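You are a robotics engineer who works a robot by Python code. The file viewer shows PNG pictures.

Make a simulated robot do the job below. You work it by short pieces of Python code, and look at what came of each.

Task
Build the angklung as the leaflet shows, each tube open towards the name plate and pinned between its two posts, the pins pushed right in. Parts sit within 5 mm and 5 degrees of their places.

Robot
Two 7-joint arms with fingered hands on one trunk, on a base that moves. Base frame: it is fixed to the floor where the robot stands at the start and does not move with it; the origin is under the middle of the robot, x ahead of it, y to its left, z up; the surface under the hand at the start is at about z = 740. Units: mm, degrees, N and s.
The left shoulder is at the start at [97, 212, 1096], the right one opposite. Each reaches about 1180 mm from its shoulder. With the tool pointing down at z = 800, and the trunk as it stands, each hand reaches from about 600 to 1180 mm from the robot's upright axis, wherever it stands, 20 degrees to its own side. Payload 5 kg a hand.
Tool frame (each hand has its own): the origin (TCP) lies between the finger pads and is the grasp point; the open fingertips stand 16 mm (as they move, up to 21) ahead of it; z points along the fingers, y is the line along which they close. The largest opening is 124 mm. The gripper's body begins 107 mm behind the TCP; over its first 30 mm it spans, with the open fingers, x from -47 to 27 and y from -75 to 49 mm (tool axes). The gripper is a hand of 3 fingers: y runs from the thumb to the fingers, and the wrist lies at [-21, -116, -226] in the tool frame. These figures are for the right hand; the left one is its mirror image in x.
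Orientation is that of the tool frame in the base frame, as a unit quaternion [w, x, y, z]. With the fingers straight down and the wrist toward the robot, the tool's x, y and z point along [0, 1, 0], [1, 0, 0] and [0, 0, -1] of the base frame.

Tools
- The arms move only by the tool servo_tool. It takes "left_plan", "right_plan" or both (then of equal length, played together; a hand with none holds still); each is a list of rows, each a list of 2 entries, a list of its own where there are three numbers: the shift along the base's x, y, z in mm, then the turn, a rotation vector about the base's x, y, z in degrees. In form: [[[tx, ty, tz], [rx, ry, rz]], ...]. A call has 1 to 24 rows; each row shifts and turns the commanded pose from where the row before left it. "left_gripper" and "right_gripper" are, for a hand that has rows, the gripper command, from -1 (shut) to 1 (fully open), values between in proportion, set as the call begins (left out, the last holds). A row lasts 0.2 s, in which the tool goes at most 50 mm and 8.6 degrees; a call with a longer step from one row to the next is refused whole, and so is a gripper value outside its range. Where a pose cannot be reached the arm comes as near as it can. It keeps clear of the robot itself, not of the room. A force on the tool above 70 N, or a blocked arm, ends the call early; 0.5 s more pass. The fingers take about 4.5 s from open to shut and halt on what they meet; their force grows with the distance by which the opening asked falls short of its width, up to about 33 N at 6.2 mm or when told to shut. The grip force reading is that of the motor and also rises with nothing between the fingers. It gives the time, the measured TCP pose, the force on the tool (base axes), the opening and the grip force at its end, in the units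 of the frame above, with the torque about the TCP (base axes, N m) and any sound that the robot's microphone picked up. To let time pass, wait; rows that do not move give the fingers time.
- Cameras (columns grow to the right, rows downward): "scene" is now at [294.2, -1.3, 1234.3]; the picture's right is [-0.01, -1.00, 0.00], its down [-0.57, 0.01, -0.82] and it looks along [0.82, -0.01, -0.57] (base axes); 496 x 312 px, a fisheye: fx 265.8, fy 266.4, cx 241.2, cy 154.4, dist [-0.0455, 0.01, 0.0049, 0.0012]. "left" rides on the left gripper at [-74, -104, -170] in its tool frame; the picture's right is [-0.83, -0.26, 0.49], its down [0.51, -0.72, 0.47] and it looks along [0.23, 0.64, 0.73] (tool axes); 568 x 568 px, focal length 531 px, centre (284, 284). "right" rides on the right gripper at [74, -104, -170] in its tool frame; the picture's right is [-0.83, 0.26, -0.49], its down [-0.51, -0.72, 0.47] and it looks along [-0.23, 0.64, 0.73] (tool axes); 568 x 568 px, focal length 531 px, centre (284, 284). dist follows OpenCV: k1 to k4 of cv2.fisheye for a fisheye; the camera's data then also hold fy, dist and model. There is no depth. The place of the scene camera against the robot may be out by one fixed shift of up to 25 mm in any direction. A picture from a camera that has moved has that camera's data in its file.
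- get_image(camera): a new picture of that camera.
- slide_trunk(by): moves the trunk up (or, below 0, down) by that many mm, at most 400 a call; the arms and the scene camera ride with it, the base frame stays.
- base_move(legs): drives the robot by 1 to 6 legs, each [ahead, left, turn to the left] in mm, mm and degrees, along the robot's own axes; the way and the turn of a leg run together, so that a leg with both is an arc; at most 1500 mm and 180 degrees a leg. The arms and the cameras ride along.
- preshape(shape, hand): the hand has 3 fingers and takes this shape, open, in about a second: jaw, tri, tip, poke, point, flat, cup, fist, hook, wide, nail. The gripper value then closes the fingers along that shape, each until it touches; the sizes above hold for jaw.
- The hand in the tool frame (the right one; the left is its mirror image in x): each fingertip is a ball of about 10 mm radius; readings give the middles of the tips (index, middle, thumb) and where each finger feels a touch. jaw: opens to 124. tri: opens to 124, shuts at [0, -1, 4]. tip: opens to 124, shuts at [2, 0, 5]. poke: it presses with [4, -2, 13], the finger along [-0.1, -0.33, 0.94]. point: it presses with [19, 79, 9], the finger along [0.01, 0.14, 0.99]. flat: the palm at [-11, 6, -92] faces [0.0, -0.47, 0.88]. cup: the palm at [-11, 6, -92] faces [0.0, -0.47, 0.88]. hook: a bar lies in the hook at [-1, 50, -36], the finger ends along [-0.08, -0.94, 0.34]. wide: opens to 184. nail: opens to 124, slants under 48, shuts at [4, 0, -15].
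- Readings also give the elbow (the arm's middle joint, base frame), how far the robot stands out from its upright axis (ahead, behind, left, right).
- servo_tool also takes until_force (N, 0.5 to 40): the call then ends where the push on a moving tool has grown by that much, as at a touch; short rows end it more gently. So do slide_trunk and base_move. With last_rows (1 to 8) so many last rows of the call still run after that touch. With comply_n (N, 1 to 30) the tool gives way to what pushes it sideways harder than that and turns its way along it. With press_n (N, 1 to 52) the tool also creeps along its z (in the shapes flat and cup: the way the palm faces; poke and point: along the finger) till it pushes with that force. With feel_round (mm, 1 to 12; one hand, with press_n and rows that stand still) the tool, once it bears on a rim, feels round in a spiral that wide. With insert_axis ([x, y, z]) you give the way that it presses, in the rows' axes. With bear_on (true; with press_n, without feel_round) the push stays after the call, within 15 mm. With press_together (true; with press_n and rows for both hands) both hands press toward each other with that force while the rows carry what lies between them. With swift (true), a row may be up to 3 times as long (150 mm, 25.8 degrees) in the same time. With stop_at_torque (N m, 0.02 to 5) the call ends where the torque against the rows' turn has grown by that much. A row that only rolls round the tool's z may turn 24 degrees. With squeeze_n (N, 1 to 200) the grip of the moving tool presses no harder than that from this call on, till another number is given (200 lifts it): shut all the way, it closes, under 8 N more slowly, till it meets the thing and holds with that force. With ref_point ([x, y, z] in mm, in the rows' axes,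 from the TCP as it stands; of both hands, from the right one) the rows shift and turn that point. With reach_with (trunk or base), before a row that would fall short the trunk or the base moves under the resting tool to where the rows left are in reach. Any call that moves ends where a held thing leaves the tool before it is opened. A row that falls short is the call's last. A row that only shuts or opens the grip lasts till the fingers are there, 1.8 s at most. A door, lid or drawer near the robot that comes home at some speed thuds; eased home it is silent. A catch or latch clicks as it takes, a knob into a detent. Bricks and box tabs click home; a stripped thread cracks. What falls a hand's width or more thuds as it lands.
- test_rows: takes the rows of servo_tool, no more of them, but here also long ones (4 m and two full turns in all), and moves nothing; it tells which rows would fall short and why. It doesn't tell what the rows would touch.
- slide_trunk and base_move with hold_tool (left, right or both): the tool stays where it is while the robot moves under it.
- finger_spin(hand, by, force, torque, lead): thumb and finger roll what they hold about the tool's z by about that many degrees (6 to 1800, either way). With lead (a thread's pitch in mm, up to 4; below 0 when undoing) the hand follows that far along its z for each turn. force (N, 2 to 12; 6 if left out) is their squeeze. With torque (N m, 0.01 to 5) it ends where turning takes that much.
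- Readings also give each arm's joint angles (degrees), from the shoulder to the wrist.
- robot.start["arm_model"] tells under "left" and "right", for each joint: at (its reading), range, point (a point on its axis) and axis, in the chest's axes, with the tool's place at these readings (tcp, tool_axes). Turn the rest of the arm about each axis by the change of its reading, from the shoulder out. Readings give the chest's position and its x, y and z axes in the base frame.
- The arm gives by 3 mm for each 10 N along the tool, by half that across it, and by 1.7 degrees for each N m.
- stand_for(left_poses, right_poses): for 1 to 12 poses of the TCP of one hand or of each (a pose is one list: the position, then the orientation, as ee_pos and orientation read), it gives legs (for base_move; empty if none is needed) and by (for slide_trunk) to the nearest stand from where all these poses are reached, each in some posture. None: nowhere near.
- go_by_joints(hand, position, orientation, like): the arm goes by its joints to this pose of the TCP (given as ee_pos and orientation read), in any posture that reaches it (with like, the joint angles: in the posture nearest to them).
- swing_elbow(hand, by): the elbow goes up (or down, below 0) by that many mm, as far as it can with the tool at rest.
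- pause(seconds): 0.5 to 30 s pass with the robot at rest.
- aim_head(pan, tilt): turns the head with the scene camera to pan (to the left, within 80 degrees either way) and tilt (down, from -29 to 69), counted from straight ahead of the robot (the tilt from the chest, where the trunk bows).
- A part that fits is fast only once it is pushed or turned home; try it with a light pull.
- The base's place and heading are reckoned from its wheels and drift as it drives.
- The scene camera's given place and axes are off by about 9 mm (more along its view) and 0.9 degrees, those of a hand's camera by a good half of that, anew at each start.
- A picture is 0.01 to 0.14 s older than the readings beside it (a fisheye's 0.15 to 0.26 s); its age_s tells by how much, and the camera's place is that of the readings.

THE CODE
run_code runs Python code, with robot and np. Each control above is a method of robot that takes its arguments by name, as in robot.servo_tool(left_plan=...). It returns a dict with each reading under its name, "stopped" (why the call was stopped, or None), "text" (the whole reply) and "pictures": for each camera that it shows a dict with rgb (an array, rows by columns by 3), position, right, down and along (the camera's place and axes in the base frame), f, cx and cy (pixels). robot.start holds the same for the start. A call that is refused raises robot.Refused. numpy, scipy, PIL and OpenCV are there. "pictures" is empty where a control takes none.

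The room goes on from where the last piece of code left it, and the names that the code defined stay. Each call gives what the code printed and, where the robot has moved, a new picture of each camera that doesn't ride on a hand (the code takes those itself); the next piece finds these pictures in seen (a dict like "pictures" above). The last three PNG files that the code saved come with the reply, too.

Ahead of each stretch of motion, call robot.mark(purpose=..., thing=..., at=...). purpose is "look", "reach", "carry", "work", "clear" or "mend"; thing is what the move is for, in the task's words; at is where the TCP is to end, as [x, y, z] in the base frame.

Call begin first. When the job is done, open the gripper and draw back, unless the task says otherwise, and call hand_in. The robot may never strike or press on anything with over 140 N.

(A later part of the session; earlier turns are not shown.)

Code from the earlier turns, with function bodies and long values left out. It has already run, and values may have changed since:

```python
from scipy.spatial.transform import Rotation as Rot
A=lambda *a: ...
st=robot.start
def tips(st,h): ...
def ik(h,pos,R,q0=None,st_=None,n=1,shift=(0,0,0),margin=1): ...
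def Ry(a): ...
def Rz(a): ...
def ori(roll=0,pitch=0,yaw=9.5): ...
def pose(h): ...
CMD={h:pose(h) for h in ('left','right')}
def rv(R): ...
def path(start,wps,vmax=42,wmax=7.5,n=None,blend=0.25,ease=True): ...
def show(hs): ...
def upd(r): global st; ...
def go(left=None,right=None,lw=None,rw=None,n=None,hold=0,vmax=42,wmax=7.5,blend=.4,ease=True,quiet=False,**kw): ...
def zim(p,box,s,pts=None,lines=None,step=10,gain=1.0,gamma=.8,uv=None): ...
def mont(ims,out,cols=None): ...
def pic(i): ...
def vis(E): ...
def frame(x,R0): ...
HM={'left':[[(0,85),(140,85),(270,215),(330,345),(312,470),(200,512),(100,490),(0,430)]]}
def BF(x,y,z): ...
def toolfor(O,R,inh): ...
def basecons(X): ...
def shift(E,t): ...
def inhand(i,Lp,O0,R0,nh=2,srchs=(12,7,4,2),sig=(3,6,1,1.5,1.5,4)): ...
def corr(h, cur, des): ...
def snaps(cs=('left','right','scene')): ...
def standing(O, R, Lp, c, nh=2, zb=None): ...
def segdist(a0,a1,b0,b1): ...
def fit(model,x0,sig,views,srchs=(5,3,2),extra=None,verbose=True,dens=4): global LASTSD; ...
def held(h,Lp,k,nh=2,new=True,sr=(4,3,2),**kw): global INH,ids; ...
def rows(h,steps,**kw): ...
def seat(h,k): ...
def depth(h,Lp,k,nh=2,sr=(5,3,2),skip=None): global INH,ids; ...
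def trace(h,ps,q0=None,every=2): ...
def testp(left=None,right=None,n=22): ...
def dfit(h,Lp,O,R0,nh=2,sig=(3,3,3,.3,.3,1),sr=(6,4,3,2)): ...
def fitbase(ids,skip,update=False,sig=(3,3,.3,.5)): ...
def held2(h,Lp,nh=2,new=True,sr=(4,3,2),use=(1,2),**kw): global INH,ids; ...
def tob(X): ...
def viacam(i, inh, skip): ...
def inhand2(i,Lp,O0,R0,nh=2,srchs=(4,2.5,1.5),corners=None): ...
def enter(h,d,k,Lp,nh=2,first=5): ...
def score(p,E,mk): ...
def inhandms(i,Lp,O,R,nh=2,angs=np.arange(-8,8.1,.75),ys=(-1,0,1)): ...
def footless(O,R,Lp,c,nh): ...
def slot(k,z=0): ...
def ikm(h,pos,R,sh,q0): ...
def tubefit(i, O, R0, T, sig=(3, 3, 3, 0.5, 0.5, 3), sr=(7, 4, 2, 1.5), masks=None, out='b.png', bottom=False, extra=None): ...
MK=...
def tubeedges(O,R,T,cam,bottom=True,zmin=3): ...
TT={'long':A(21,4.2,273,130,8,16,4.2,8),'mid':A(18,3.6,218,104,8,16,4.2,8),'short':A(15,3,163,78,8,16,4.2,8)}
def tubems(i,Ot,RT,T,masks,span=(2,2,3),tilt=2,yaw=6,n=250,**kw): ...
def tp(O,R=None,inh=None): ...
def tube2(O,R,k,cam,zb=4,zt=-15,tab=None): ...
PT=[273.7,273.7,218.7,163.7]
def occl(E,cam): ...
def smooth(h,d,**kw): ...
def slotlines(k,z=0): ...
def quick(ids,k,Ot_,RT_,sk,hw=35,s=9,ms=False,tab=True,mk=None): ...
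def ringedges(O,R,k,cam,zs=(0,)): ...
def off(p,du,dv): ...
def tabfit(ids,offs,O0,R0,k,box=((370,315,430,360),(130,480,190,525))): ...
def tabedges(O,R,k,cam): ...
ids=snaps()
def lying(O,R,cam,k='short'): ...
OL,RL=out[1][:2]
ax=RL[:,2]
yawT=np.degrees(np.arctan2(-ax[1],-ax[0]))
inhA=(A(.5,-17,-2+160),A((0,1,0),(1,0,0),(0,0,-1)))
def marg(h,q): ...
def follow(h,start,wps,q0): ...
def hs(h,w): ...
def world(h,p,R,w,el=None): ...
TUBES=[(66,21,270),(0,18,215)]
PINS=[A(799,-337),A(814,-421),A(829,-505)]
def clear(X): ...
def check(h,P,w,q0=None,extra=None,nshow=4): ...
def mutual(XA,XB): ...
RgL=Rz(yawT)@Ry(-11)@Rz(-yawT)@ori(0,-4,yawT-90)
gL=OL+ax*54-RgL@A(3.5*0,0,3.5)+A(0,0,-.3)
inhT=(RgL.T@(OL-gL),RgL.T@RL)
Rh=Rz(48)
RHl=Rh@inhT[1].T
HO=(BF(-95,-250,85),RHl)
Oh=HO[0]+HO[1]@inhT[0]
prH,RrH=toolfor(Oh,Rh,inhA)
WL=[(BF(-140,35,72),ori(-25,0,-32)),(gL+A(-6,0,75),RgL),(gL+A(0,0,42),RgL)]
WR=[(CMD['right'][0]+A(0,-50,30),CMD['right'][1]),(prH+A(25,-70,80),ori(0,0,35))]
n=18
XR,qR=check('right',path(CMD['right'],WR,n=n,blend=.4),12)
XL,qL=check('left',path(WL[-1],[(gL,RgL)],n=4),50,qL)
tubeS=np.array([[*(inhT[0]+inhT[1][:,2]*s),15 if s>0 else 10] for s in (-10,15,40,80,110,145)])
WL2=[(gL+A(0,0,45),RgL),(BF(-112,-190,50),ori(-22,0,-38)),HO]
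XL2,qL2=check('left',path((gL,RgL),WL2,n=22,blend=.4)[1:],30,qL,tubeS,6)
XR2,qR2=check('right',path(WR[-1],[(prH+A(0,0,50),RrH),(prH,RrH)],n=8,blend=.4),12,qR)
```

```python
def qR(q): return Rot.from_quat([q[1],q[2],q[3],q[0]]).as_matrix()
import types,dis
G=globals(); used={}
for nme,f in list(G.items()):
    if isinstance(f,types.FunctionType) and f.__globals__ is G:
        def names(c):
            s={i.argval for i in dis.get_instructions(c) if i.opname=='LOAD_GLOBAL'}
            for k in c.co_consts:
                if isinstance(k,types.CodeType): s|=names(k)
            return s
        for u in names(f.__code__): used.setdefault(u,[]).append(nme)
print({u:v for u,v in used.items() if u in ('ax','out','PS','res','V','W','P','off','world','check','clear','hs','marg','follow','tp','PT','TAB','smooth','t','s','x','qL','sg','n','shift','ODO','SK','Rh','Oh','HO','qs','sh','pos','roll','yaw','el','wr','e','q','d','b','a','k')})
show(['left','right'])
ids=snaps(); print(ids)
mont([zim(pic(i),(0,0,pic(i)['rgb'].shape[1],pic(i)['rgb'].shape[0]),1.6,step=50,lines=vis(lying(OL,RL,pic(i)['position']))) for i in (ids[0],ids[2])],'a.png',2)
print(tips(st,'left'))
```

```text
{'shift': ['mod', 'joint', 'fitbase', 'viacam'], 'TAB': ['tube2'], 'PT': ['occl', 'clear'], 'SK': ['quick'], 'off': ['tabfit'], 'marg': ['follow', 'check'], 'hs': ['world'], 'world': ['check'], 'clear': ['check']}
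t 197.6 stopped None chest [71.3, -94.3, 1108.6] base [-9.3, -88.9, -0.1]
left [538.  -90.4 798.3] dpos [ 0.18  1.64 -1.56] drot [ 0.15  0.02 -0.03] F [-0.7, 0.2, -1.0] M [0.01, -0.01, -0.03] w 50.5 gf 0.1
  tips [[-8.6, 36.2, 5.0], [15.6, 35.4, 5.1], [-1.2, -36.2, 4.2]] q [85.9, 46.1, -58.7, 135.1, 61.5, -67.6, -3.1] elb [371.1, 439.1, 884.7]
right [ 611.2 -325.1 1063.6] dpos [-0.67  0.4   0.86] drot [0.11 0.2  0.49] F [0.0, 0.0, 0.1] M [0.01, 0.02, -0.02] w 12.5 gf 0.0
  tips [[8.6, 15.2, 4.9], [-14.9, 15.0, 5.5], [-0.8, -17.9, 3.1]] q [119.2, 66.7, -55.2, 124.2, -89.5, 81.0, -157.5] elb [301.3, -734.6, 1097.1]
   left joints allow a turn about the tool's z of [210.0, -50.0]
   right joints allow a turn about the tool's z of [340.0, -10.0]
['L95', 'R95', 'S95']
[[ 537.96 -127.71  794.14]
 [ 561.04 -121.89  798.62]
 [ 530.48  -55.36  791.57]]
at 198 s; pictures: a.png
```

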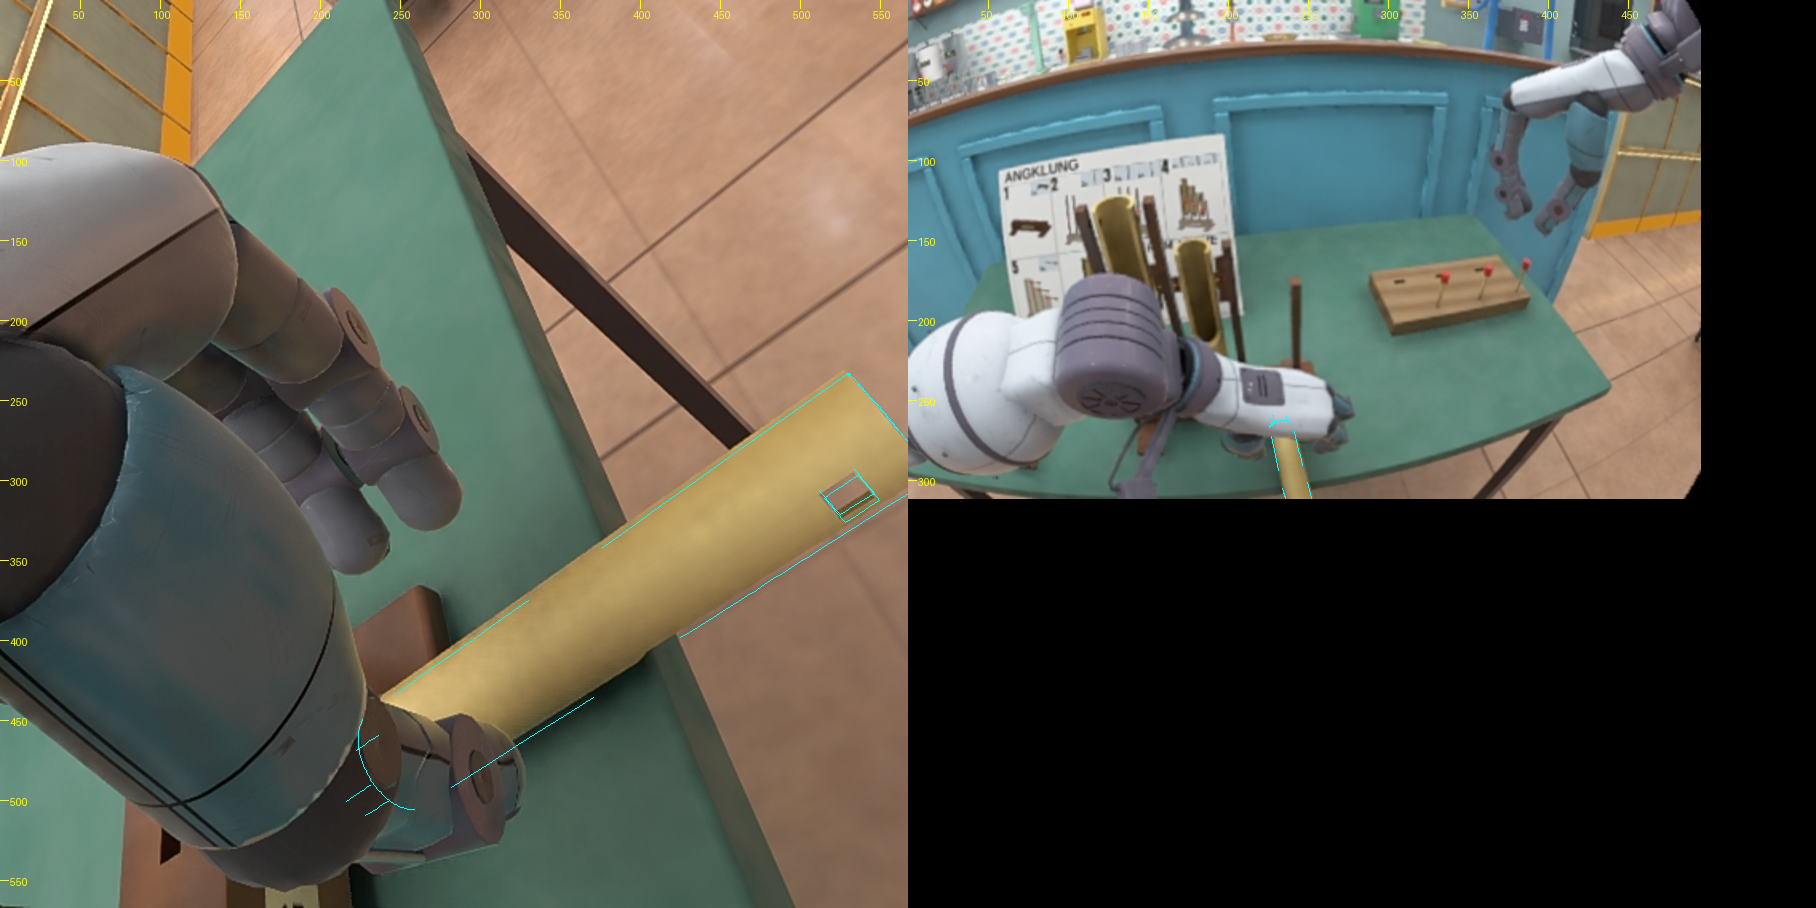

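```python
r=rows('left',[(0,-.4,-5),(0,-.3,-10),(0,0,-10)])
r=rows('left',[(0,0,-4),(0,0,-4),(0,0,-3.5),(0,0,-3)],until_force=3)
print(tips(st,'left'),[tob(t) for t in tips(st,'left')])
ids=snaps(['left']); pL=pic(ids[0])
x=fit(lambda x,i,p:lying(*frame(x,RL),p['position']),[*OL,0,0,0],(2,2,.7,3,.3,1),[(pL,HM['left']+[[(270,440),(335,450),(335,540),(200,560)]],.6)],(6,4,2),verbose=False); O,R=frame(x,RL); p,Rl=pose('left')
print('axis point in tool',Rl.T@(O+R[:,2]*54-p),rv(R@RL.T))
zim(pL,(150,200,568,568),2.5,step=20,lines=vis(lying(O,R,pL['position']))).save('a.png')
```

```text
t 198.6 stopped None chest [71.3, -94.1, 1108.6] base [-9.3, -88.9, -0.1]
left [538.9 -90.7 774.4] dpos [ 1.08  2.04 -0.46] drot [ 0.03 -0.01 -0.03] F [0.4, 0.0, 0.4] M [0.02, 0.01, 0.0] w 50.5 gf 0.1
  tips [[-8.6, 36.2, 5.0], [15.6, 35.4, 5.1], [-1.2, -36.2, 4.2]] q [83.7, 46.2, -59.7, 134.1, 59.3, -65.8, -4.3] elb [361.7, 441.3, 874.7]
   left joints allow a turn about the tool's z of [210.0, -80.0]
t 199.7 stopped None chest [71.2, -94.1, 1108.6] base [-9.3, -88.9, -0.1]
left [537.4 -92.6 759.2] dpos [-0.42  0.14 -1.16] drot [ 0.14  0.13 -0.03] F [1.1, 0.1, 1.7] M [0.06, 0.02, -0.03] w 50.4 gf 0.3
  tips [[-8.6, 36.2, 5.0], [15.6, 35.4, 5.1], [-1.2, -36.2, 4.2]] q [82.4, 46.2, -60.4, 133.7, 57.7, -64.9, -4.7] elb [356.8, 441.1, 869.4]
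   left_touch [None, None, [-5.0, -41.3, 16.5]]
   left joints allow a turn about the tool's z of [210.0, -90.0]
[[ 537.35 -129.91  755.05]
 [ 560.44 -124.09  759.48]
 [ 529.87  -57.56  752.48]] [array([-110.59, -110.63,  -39.34]), array([ -86.86, -108.73,  -34.91]), array([-105.95,  -38.04,  -41.91])]
 n,med [(183, 0.2)]
axis point in tool [0.02 1.28 3.99] [-0.12  0.23 -0.52]
at 200 s; pictures: scene, a.png
```

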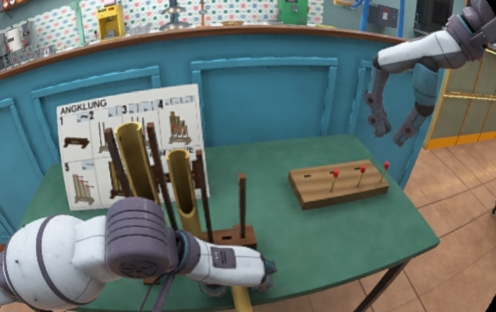

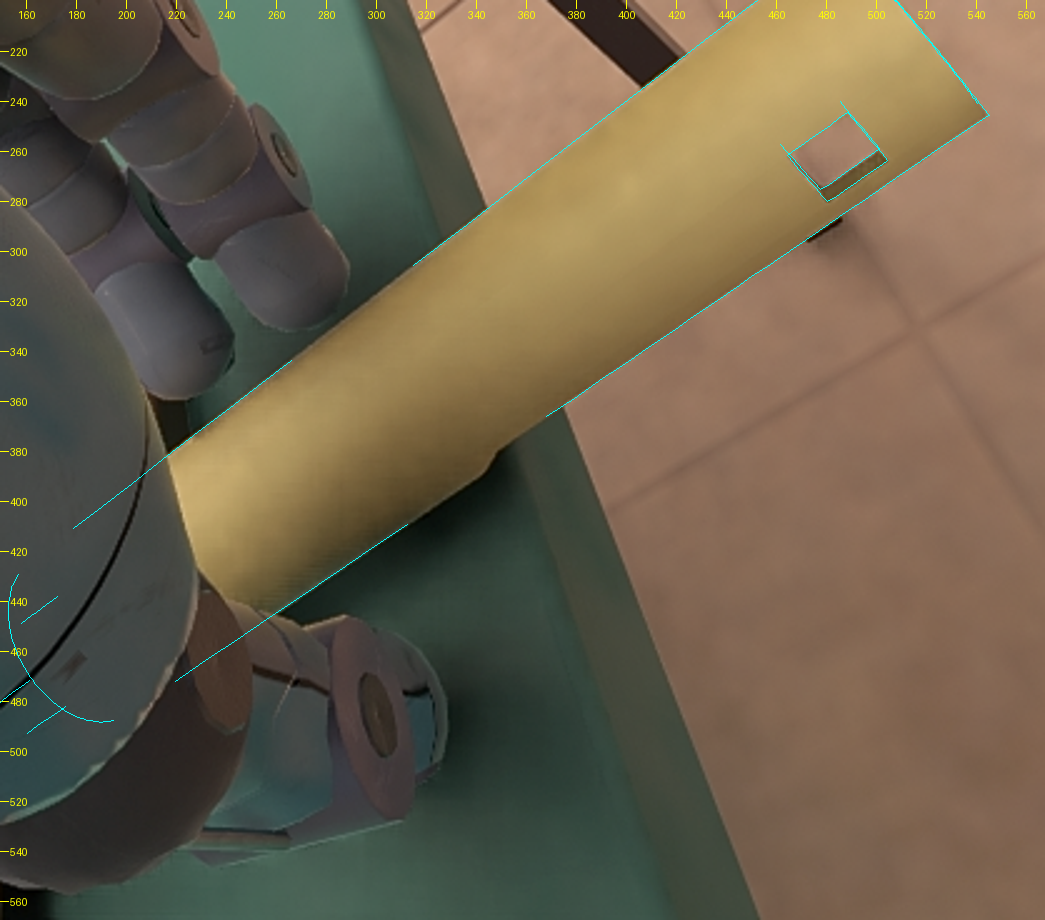

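```python
r=rows('left',[(.2,-1,1)])
r=upd(robot.servo_tool(left_plan=[[[0,0,0],[0,0,0]]],left_gripper=-1,squeeze_n=7.9)); show(['left'])
if st['left_gripper_force']<6:
    r=upd(robot.servo_tool(left_plan=[[[0,0,0],[0,0,0]]]*3)); show(['left'])
def leftfit(O0,R0,sig=(2,2,2,3,3,3),sr=(8,5,3,2)):
    ids=snaps(['left']); pL=pic(ids[0])
    x=fit(lambda x,i,p:lying(*frame(x,R0),p['position']),[*O0,0,0,0],sig,[(pL,HM['left']+[[(250,410),(325,420),(325,520),(200,560)]],.6)],sr,verbose=False); O,R=frame(x,R0); p,Rl=pose('left')
    print('axis point in tool',Rl.T@(O+R[:,2]*54-p),'axis',Rl.T@R[:,2],'back',Rl.T@R[:,0])
    zim(pL,(150,150,568,568),2.2,step=20,lines=vis(lying(O,R,pL['position']))).save('a.png'); return Rl.T@(O-p),Rl.T@R
inhT=leftfit(O,R)
```

```text
t 200.3 stopped None chest [71.2, -94.1, 1108.6] base [-9.3, -88.9, -0.1]
left [539.2 -92.5 759.5] dpos [ 1.18  1.24 -1.86] drot [ 0.15  0.02 -0.03] F [0.5, -0.8, 1.3] M [0.02, 0.01, 0.02] w 52.3 gf 0.0
  tips [[-8.6, 36.2, 5.0], [15.6, 35.4, 5.1], [0.2, -36.2, 3.7]] q [82.5, 46.0, -60.4, 133.6, 57.7, -65.0, -4.7] elb [358.1, 439.7, 869.4]
   left_touch [None, None, [-5.0, -41.9, 15.4]]
   left joints allow a turn about the tool's z of [210.0, -90.0]
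t 202.2 stopped None chest [71.2, -94.1, 1108.6] base [-9.3, -88.9, -0.1]
left [539.2 -92.5 759.3] dpos [ 1.18  1.24 -2.06] drot [ 0.15  0.02 -0.03] F [0.4, 0.1, -0.9] M [0.0, 0.02, 0.02] w 24.7 gf 8.1
  tips [[-8.5, 20.5, 5.2], [14.6, 22.6, 5.8], [0.6, -24.1, 4.5]] q [82.4, 46.0, -60.4, 133.6, 57.7, -64.9, -4.7] elb [358.1, 439.7, 869.4]
   left_mean force [-0.05, -0.07, 0.15]
   left_touch [[-8.9, 13.6, 4.1], [15.7, 13.6, 5.8], [-0.1, -16.0, 4.3]]
   right_mean force [0.04, 0.05, 0.06]
   left joints allow a turn about the tool's z of [210.0, -90.0]
 n,med [(184, 0.16)]
axis point in tool [-1.49  0.64  3.66] axis [-0.98 -0.02 -0.2 ] back [ 0.18  0.4  -0.9 ]
at 202 s; pictures: scene, a.png
```

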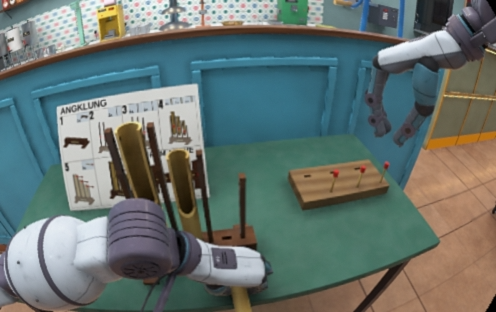

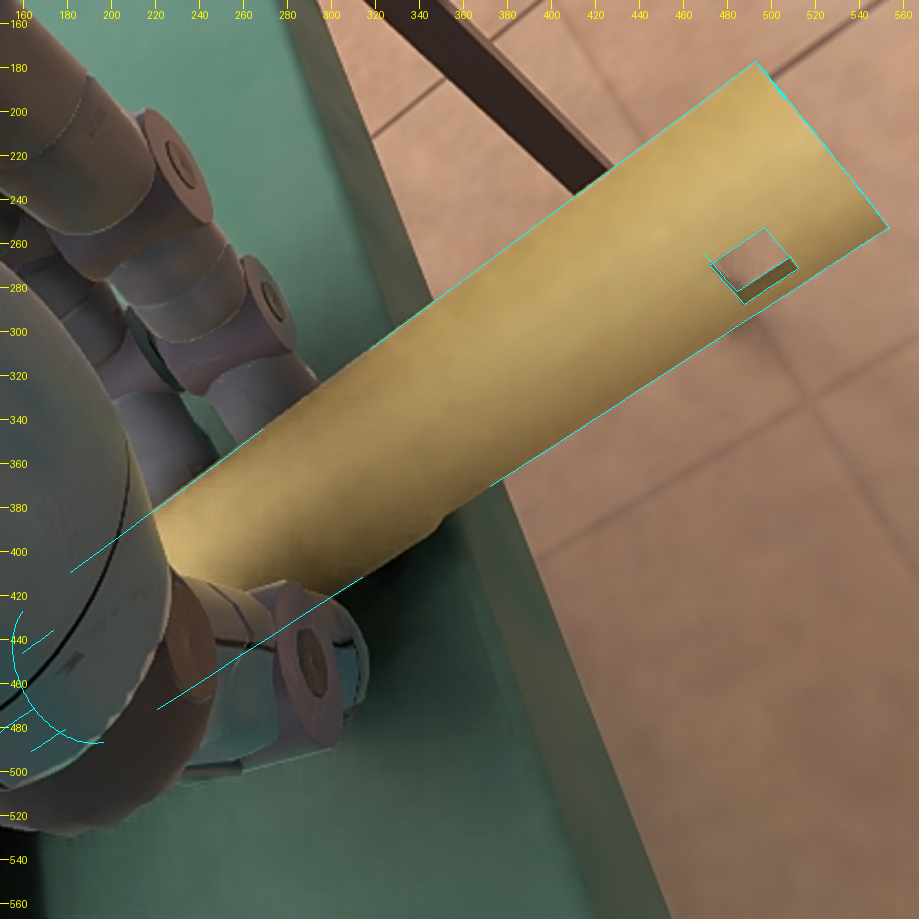

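```python
r=rows('left',[(0,0,3),(0,0,6),(0,0,8),(0,0,8)])
p,Rl=pose('left'); inhT=leftfit(p+Rl@inhT[0],Rl@inhT[1])
Rh=Rz(51); RHl=Rh@inhT[1].T; HO=(BF(-97,-245,85),RHl); Oh=HO[0]+HO[1]@inhT[0]; prH,RrH=toolfor(Oh,Rh,inhA); print(Oh,RHl.round(2),prH)
tubeS=np.array([[*(inhT[0]+inhT[1][:,2]*s),15 if s>0 else 10] for s in (-10,15,40,80,110,145)])
WL2=[(gL+A(-2,0,52),RgL),(BF(-114,-190,52),ori(-20,0,-36)),HO]
XL2,qL2=check('left',path(CMD['left'],WL2,n=22,blend=.4),30,None,tubeS,6); print(mutual(XL2,[XR[-1]]*22))
XR2,qR2=check('right',path(CMD['right'],[(prH+A(0,0,50),RrH),(prH,RrH)],n=8,blend=.4),12); print(mutual(XR2,[XL2[-1][:-6]]*8))
testp(WL2,[(prH,RrH)],n=22)
```

```text
t 203.4 stopped None chest [71.2, -94.1, 1108.6] base [-9.3, -88.9, -0.1]
left [538.8 -93.6 784.8] dpos [ 0.78  0.14 -1.56] drot [ 0.15  0.02 -0.03] F [0.1, -0.2, -0.9] M [-0.03, -0.03, -0.01] w 24.0 gf 7.8
  tips [[-8.5, 20.5, 5.2], [14.6, 22.6, 5.8], [0.6, -24.1, 4.5]] q [84.5, 45.6, -59.1, 134.5, 59.9, -67.0, -3.6] elb [368.8, 438.1, 877.5]
   left_touch [[-8.9, 14.3, 4.6], [15.3, 14.1, 6.2], [0.3, -16.6, 3.9]]
   left joints allow a turn about the tool's z of [210.0, -80.0]
 n,med [(200, 0.11)]
axis point in tool [-3.1  -0.89  3.2 ] axis [-0.98 -0.03 -0.21] back [ 0.18  0.39 -0.9 ]
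[ 571.24 -263.56  827.78] [[ 0.03  0.96 -0.28]
 [ 0.21 -0.28 -0.94]
 [-0.98 -0.03 -0.21]] [ 582.32 -250.66  985.78]
left err 0 margin 9.0 [ 56.  22. -36. 125.  58. -47.  66.] [('table', (8, 31, 13)), ('beam', (9, 32, 0)), ('t0', (22, 19, 16)), ('p4', (28, 16, 18)), ('foot', (29, 33, 0)), ('t66', (30, 22, 15))]
[235, 223, 211, 198, 185, 174, 163, 154, 147, 143, 139, 137, 137, 139, 129, 120, 111, 103, 95, 89, 85, 84]
right err 0 margin 7.0 [ 112.   63.  -58.  130.  -91.   74. -165.] [('p4', (119, 2, 7)), ('p3', (157, 3, 7)), ('t0', (178, 3, 7)), ('beam', (207, 0, 7))]
[151, 143, 133, 122, 107, 89, 75, 68]
every row is in reach
left fingertips at the last pose, as now bent (base frame): [[592.0, -272.0, 885.0], [594.0, -267.0, 862.0], [549.0, -256.0, 878.0]]
right fingertips at the last pose, as now bent (base frame): [[585.0, -233.0, 982.0], [603.0, -248.0, 982.0], [571.0, -263.0, 984.0]]
at 203 s; pictures: scene, a.png
```

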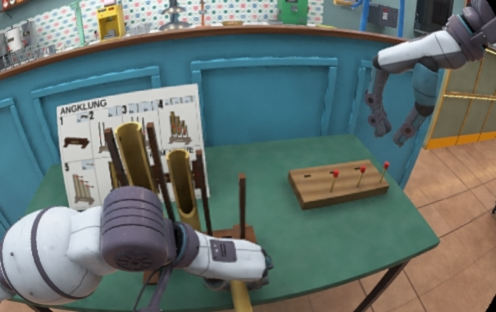

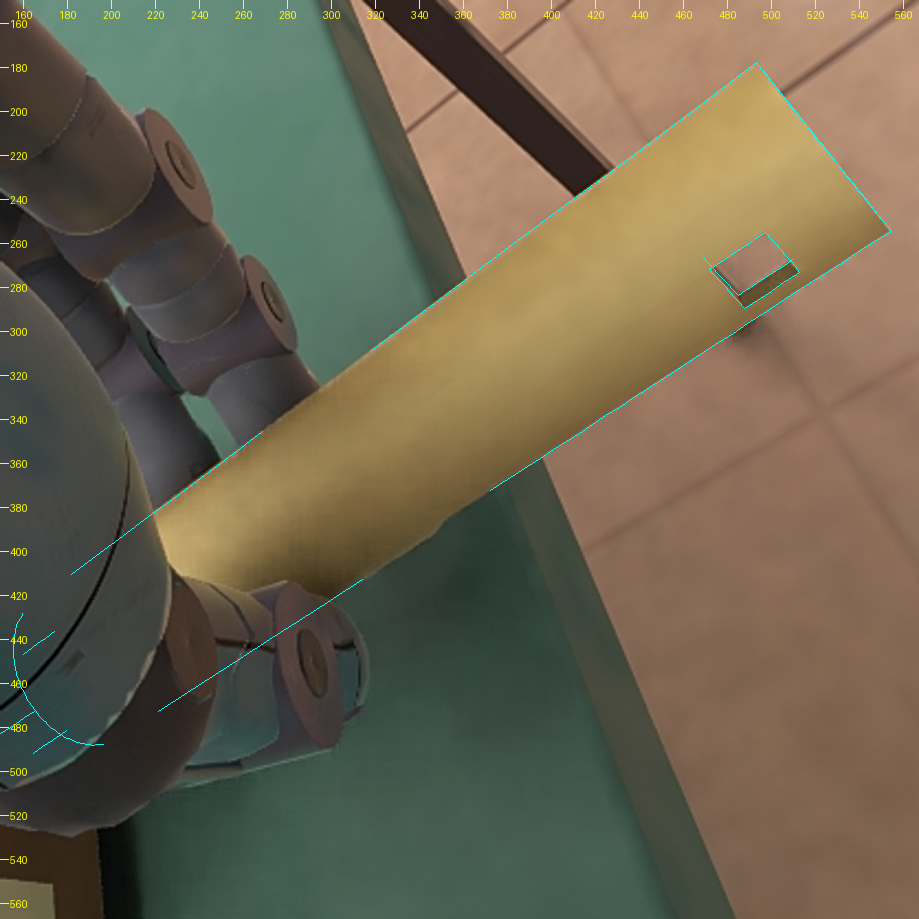

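```python
HO=(BF(-99,-245,96),RHl); Oh=HO[0]+HO[1]@inhT[0]; prH,RrH=toolfor(Oh,Rh,inhA)
robot.mark(purpose='mend',thing='short tube',at=HO[0].round(0).tolist())
WL2=[(gL+A(-3,0,60),RgL),(BF(-117,-190,76),ori(-20,0,-36)),HO]
XL2,qL2=check('left',path(CMD['left'],WL2,n=20,blend=.4),30,None,tubeS,6); print(len(path(CMD['left'],WL2,blend=.4)))
r=go(left=WL2,n=21)
p,Rl=pose('left'); inhT=leftfit(p+Rl@inhT[0],Rl@inhT[1]); O,R=p+Rl@inhT[0],Rl@inhT[1]; print(O,rv(R))
prH,RrH=toolfor(O,R,inhA)
if st['left_gripper_force']>6 and not r['stopped']:
    robot.mark(purpose='mend',thing='short tube',at=prH.round(0).tolist())
    r=go(right=[(prH-RrH[:,2]*50,RrH),(prH-RrH[:,2]*28,RrH)],n=7,hold=1)
    ids=snaps(); p,Rr=pose('right')
    OtS,RTS=tubems(ids[1],Rr.T@(O+R[:,2]*160-p),Rr.T@R,TT['short'],MK,span=(5,5,4),tilt=1.5)
    print(OtS,p+Rr@OtS,O+R[:,2]*160,rv(Rr@RTS))
    mont([zim(pic(i),(0,0,568,568),1.4,step=50) for i in ids[:2]],'c.png',2)
```

```text
left err 0 margin 8.0 [ 57.  21. -35. 125.  58. -49.  66.] [('table', (5, 31, 12)), ('beam', (10, 32, 0)), ('t0', (25, 19, 14)), ('p4', (30, 16, 16)), ('foot', (31, 33, 0)), ('t66', (32, 22, 14))]
18
t 207.9 stopped None chest [71.3, -94.1, 1108.0] base [-9.3, -88.9, -0.1]
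left [ 570.4 -256.8  889.6] dpos [-0.7   3.69 -0.79] drot [-0.05 -0.22 -0.21] F [-0.4, -0.6, -0.5] M [-0.01, 0.01, 0.01] w 25.2 gf 7.9
  tips [[-8.5, 21.4, 5.6], [14.7, 21.8, 4.3], [0.6, -24.1, 4.5]] q [57.7, 23.3, -36.1, 125.2, 58.6, -46.8, 67.1] elb [282.3, 285.6, 694.4]
   left_touch [[-7.9, 14.2, 4.2], [14.7, 14.4, 6.7], [-0.1, -16.4, 4.0]]
   left joints allow a turn about the tool's z of [20.0, -120.0]
 n,med [(180, 0.16)]
axis point in tool [-1.58 -0.12  5.81] axis [-0.98 -0.   -0.2 ] back [ 0.19  0.39 -0.9 ]
[ 567.69 -261.87  835.94] [ 1.09  0.59 50.51]
t 209.8 stopped None chest [71.2, -93.9, 1109.0] base [-9.3, -88.9, -0.1]
right [ 581.4 -249.9 1021.4] dpos [-0.64  1.48 -0.47] drot [-0.26 -0.04 -0.14] F [0.3, 0.1, 1.1] M [0.03, 0.03, -0.01] w 12.5 gf 0.1
  tips [[8.6, 15.2, 4.9], [-14.9, 15.0, 5.5], [-0.8, -17.9, 3.1]] q [115.7, 61.9, -56.7, 128.0, -87.3, 76.5, -163.8] elb [337.4, -712.7, 1074.5]
   left_touch [[-8.4, 14.1, 4.5], [15.3, 14.4, 5.6], [0.0, -16.5, 2.8]]
   right joints allow a turn about the tool's z of [340.0, 0.0]
coarse [ 2.46 -2.14  2.53  1.35  1.2   1.94] -472.548654959121
fit [  1.12 -18.57  29.08  -1.07  -1.13  -1.96] 
 sd [0.23 0.33 0.76 0.32 0.27 0.38]
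 n,med [(100, 0.11)]
[  1.12 -18.57  29.08] [ 568.22 -263.26  992.42] [ 570.4  -263.86  995.9 ] [ 1.03  0.89 50.53]
at 210 s; pictures: scene, a.png, b.png, c.png
```

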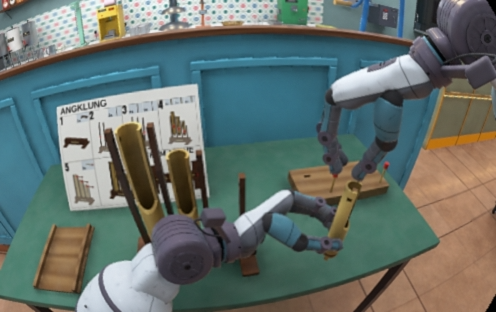

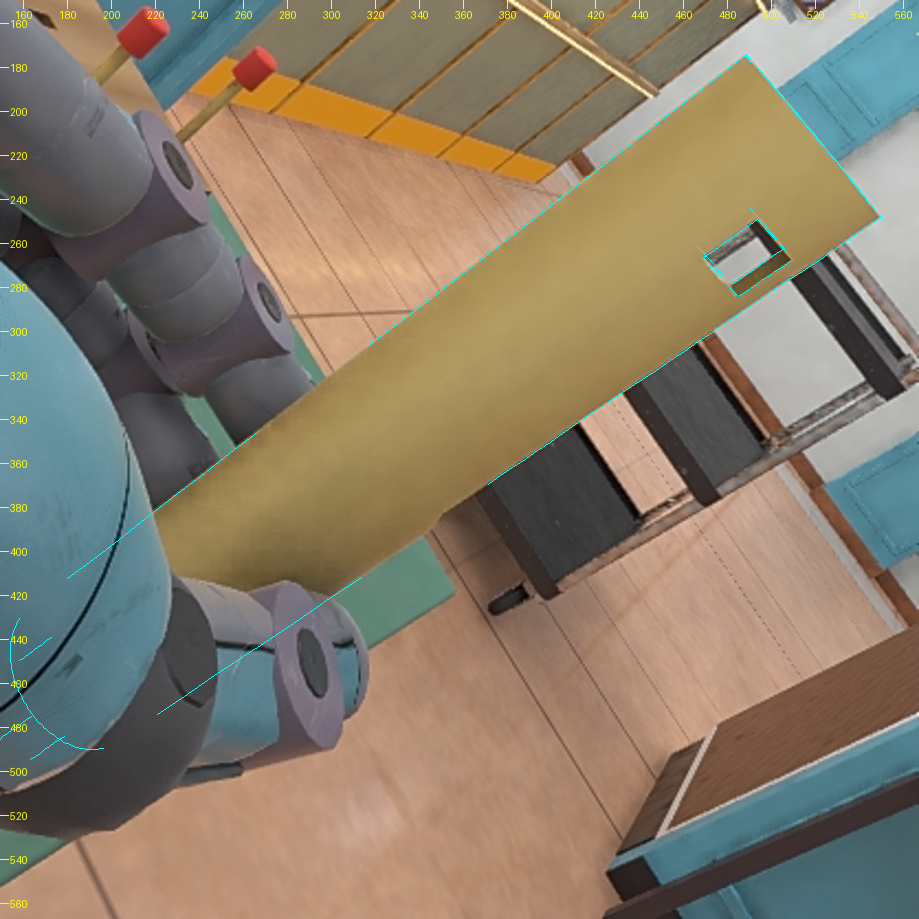

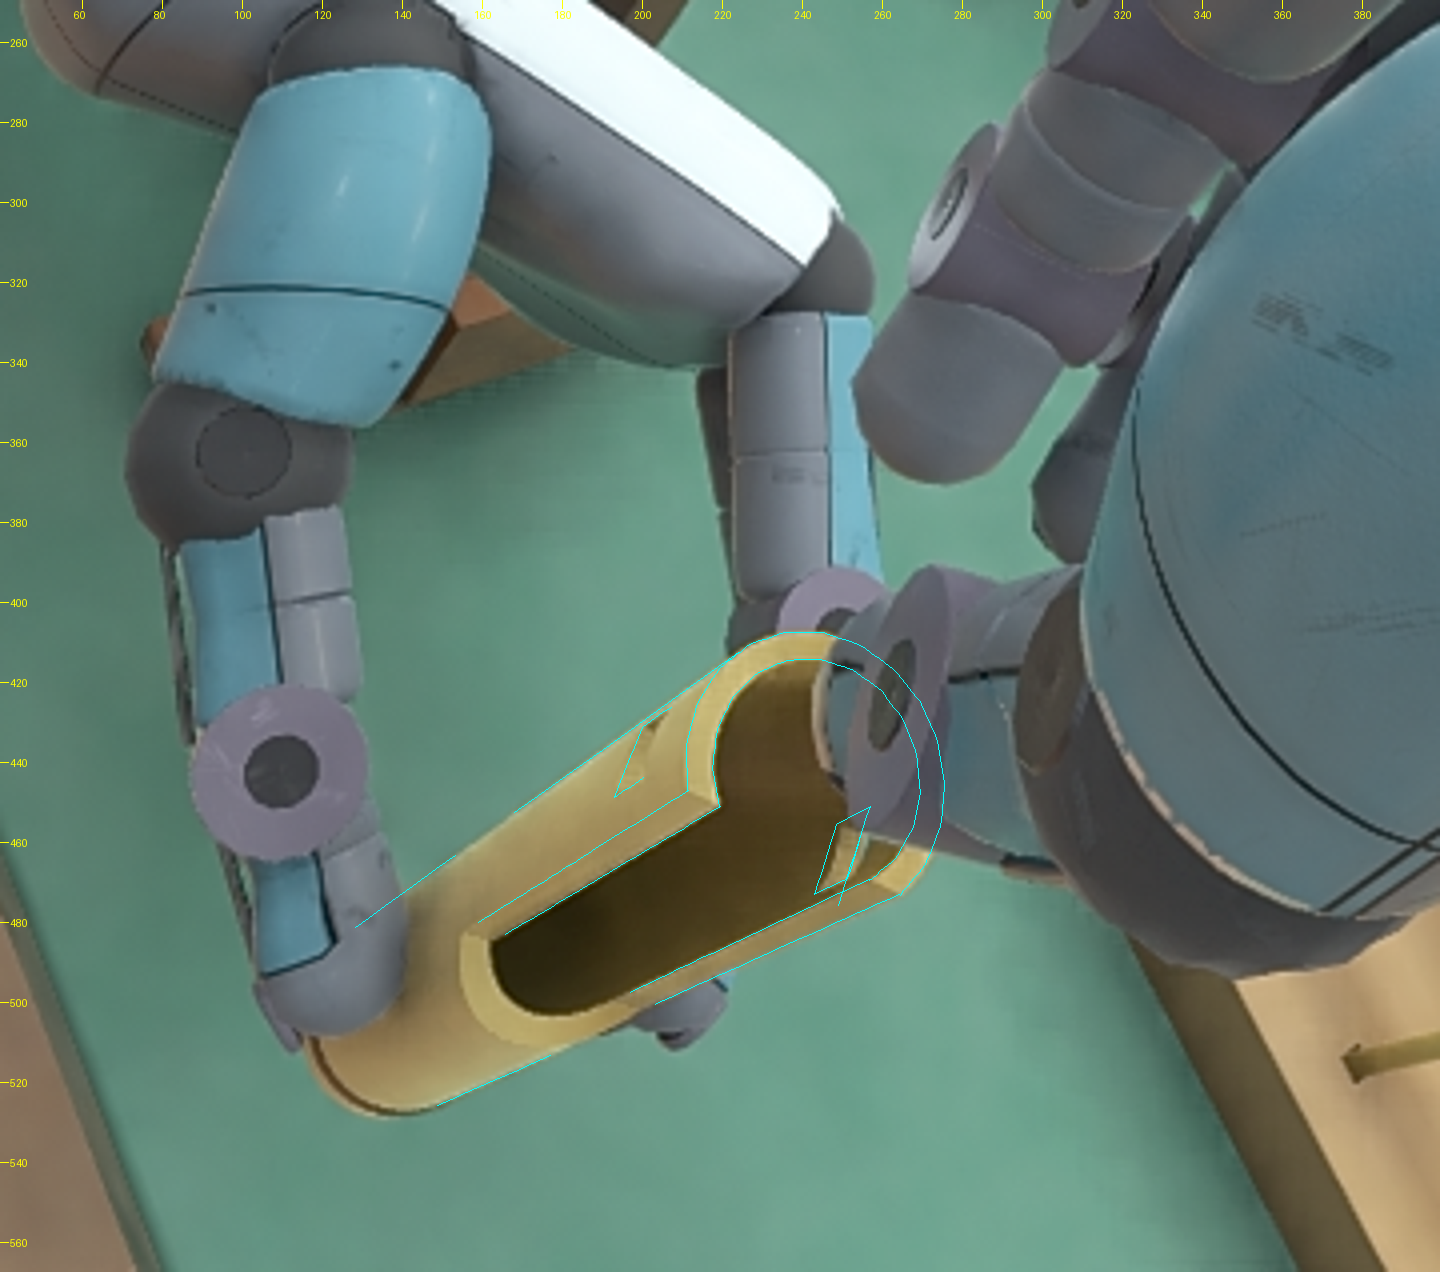

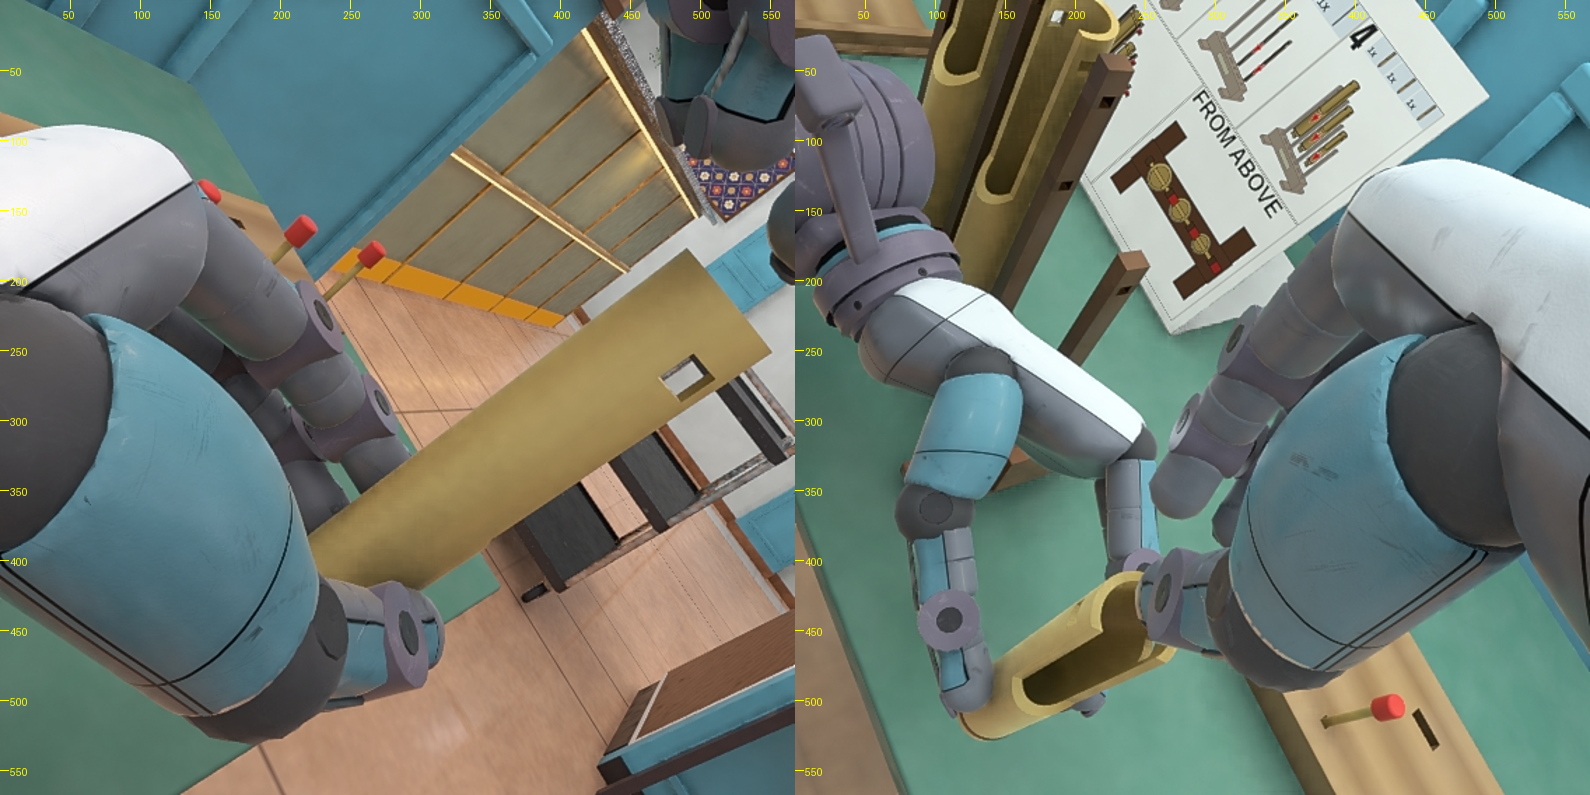

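```python
R=CMD['right'][1]
r=rows('right',[R@A(0,.4,4),R@A(0,.4,5),R@A(0,0,5),R@A(0,0,4)],until_force=2.5)
ids=snaps(['right']); OtS,RTS=tubems(ids[0],A(1.1,-17.8,11),RTS,TT['short'],MK,span=(3,3,3),tilt=1); print(OtS)
d=np.clip(OtS-A(1,-17.7,-2.2),[-2,-2,9],[2,2,15]); print(d)
if not r['stopped']:
    r=rows('right',[R@A(d[0]/2,d[1]/2,d[2]/9)]*2+[R@A(0,0,d[2]/9)]*7,until_force=2.5)
    ids=snaps(['right']); OtS,RTS=tubems(ids[0],A(1,-17.7,-2.2),RTS,TT['short'],MK,span=(3,3,3),tilt=1.5); print(OtS); show(['left'])
```

```text
t 211.0 stopped None chest [71.1, -94.1, 1109.0] base [-9.3, -88.9, -0.1]
right [ 582.4 -249.2 1002.9] dpos [ 0.16  1.34 -0.97] drot [-0.26 -0.04 -0.14] F [0.6, 0.6, 0.2] M [-0.01, 0.02, 0.0] w 12.5 gf 0.1
  tips [[8.6, 15.2, 4.9], [-14.9, 15.0, 5.5], [-0.8, -17.9, 3.1]] q [114.0, 62.3, -57.2, 128.8, -88.9, 75.1, -163.9] elb [332.4, -717.3, 1068.2]
   left_touch [[-7.9, 14.0, 3.5], [15.0, 13.7, 6.3], [0.1, -15.6, 4.1]]
   right joints allow a turn about the tool's z of [340.0, 0.0]
coarse [ 1.33 -2.24 -2.55  0.81  0.04  0.38] -421.2176317131838
fit [  1.38 -19.34  10.8   -0.88  -0.36  -0.33] 
 sd [0.27 0.4  0.89 0.33 0.26 0.34]
 n,med [(103, 0.13)]
[  1.38 -19.34  10.8 ]
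[ 0.38 -1.64 13.  ]
t 213.2 stopped None chest [71.2, -94.1, 1109.0] base [-9.3, -88.9, -0.1]
right [ 580.6 -250.9  990.8] dpos [-0.08  0.5  -0.08] drot [-0.26 -0.04 -0.14] F [-0.3, 0.3, 0.7] M [0.01, 0.03, 0.02] w 12.5 gf 0.2
  tips [[8.6, 15.2, 4.9], [-14.9, 15.0, 5.5], [-0.8, -17.9, 3.1]] q [112.6, 62.9, -57.5, 129.4, -90.0, 74.1, -164.1] elb [326.7, -721.1, 1062.2]
   left_touch [[-9.0, 13.5, 4.3], [14.6, 14.0, 6.0], [0.1, -16.9, 3.7]]
   right_touch [None, None, [-0.8, -19.0, -0.8]]
   right joints allow a turn about the tool's z of [340.0, 0.0]
coarse [ 0.52  0.12  0.98  0.19  0.49 -1.1 ] -451.75556775221526
fit [  1.25 -18.2   -1.49  -0.5   -0.07   1.14] 
 sd [0.26 0.42 0.74 0.29 0.21 0.34]
 n,med [(105, 0.15)]
[  1.25 -18.2   -1.49]
t 213.2 stopped None chest [71.2, -94.1, 1109.0] base [-9.3, -88.9, -0.1]
left [ 570.3 -257.   889.6] dpos [-0.8   3.49 -0.79] drot [-0.03 -0.1  -0.31] F [0.2, -0.5, -2.0] M [-0.02, 0.01, 0.02] w 25.1 gf 8.0
  tips [[-8.5, 21.4, 5.6], [14.7, 21.8, 4.3], [0.6, -24.1, 4.5]] q [57.6, 23.3, -36.2, 125.2, 58.5, -46.7, 67.1] elb [281.7, 287.7, 694.5]
   left_touch [[-9.0, 13.5, 4.3], [14.6, 14.0, 6.0], [0.1, -16.9, 3.7]]
   right_touch [None, None, [-0.8, -19.0, -0.8]]
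   right joints allow a turn about the tool's z of [340.0, 0.0]
at 213 s; pictures: scene, b.png
```

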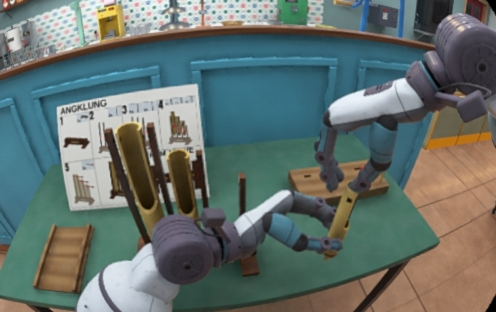

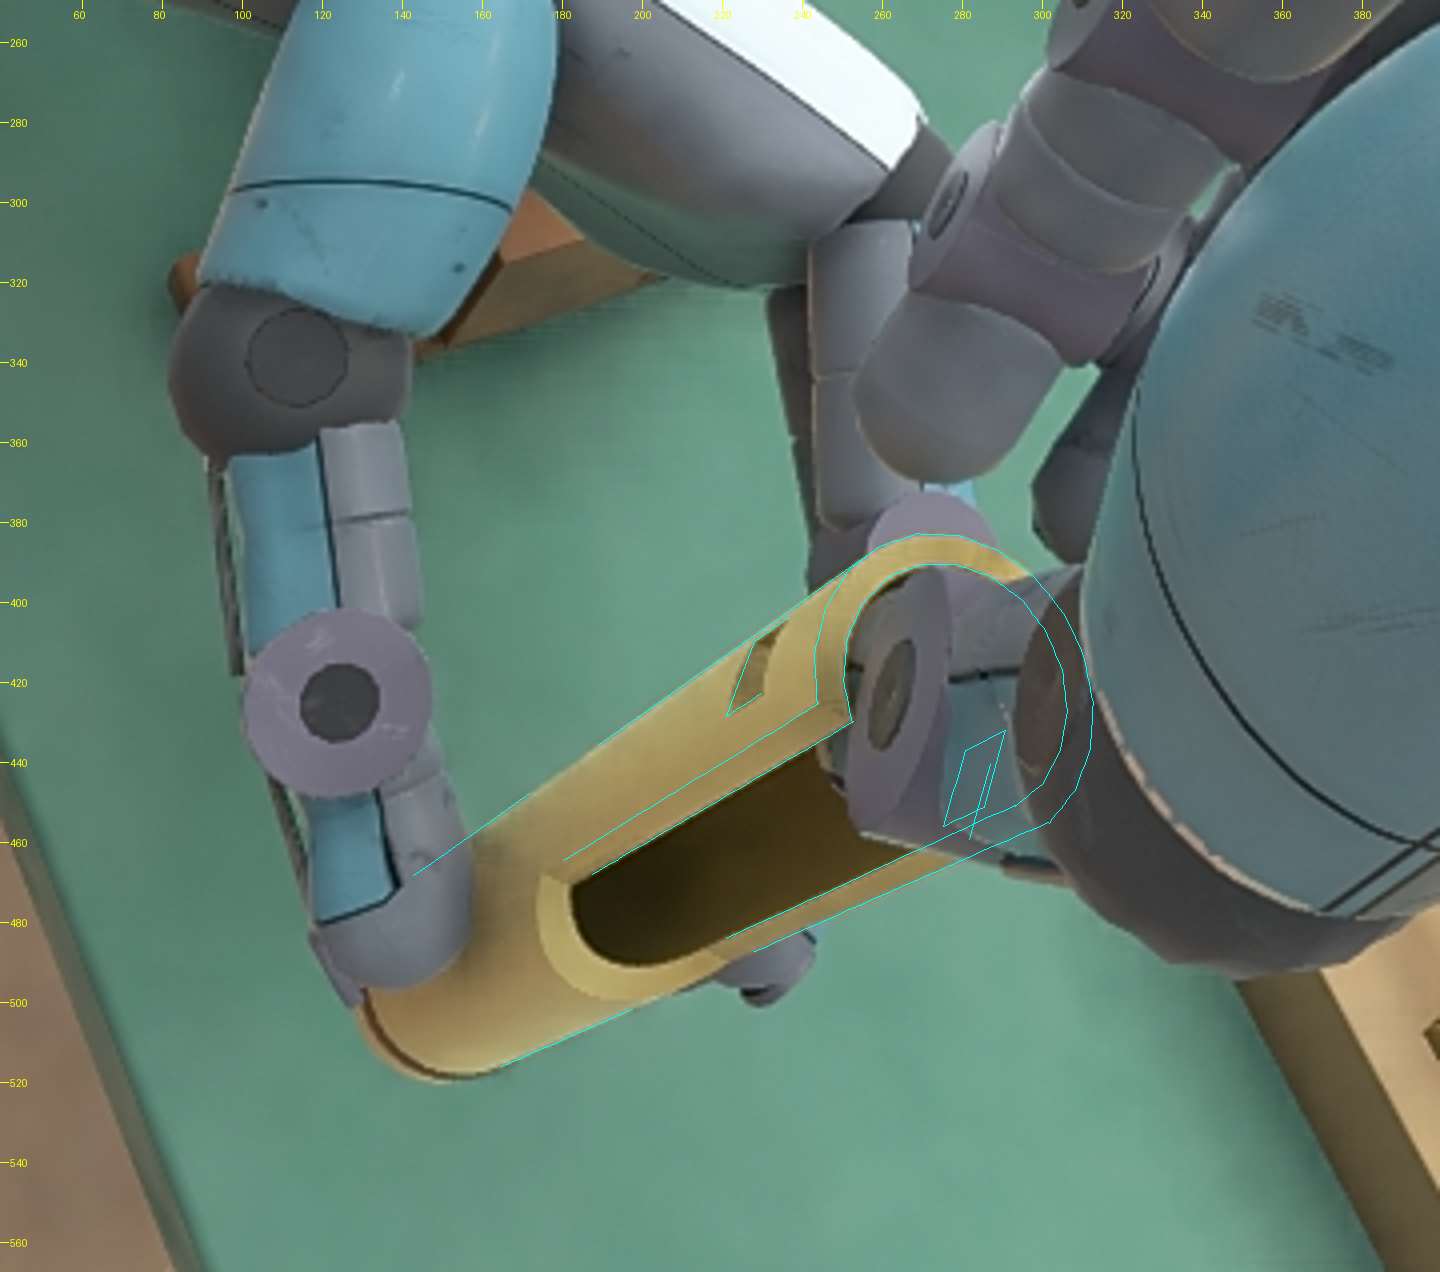

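```python
R=CMD['right'][1]
r=rows('right',[R@A(.1,-1.05,.15)]*4+[(0,0,0)]*2,right_gripper=-1)
ids=snaps(['right']); p,R=pose('right')
OtS,RTS=tubems(ids[0],A(1,-14,-2),RTS,TT['short'],MK,span=(2,2,3),tilt=2)
print(OtS,p+R@OtS,rv(R@RTS),st['left_gripper_force'],st['left_grip_width'])
```

```text
t 215.4 stopped None chest [71.1, -94.1, 1109.0] base [-9.3, -88.9, -0.1]
right [ 578.5 -252.1  992.4] dpos [0.81 2.28 2.1 ] drot [-0.11  0.03 -0.24] F [0.7, -0.4, 0.3] M [0.06, 0.02, -0.01] w 0.3 gf 7.2
  tips [[8.8, 6.2, 5.8], [-15.0, 3.7, 3.5], [0.7, -10.9, 2.8]] q [112.5, 63.4, -57.3, 129.8, -89.8, 74.0, -164.1] elb [324.1, -722.1, 1061.3]
   left_mean force [-0.11, -0.19, -0.22]
   left_touch [[-7.4, 13.7, 3.5], [15.0, 14.2, 5.7], [0.5, -16.0, 3.4]]
   right_mean force [0.17, 0.3, 0.2]
   right_touch [[6.2, -0.6, 4.6], [-8.0, -2.2, 3.9], [0.7, -3.2, 2.7]]
   right joints allow a turn about the tool's z of [340.0, 0.0]
coarse [ 1.37 -0.47 -1.72  1.94  0.08 -3.28] -430.8362894215291
fit [  1.8  -14.47  -1.98  -1.56  -0.76   2.26] 
 sd [0.27 0.48 0.8  0.31 0.21 0.37]
 n,med [(101, 0.18)]
[  1.8  -14.47  -1.98] [ 567.9  -262.1   994.46] [ 0.65  0.62 51.34] 7.9 24.6
at 215 s; pictures: scene, b.png
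```

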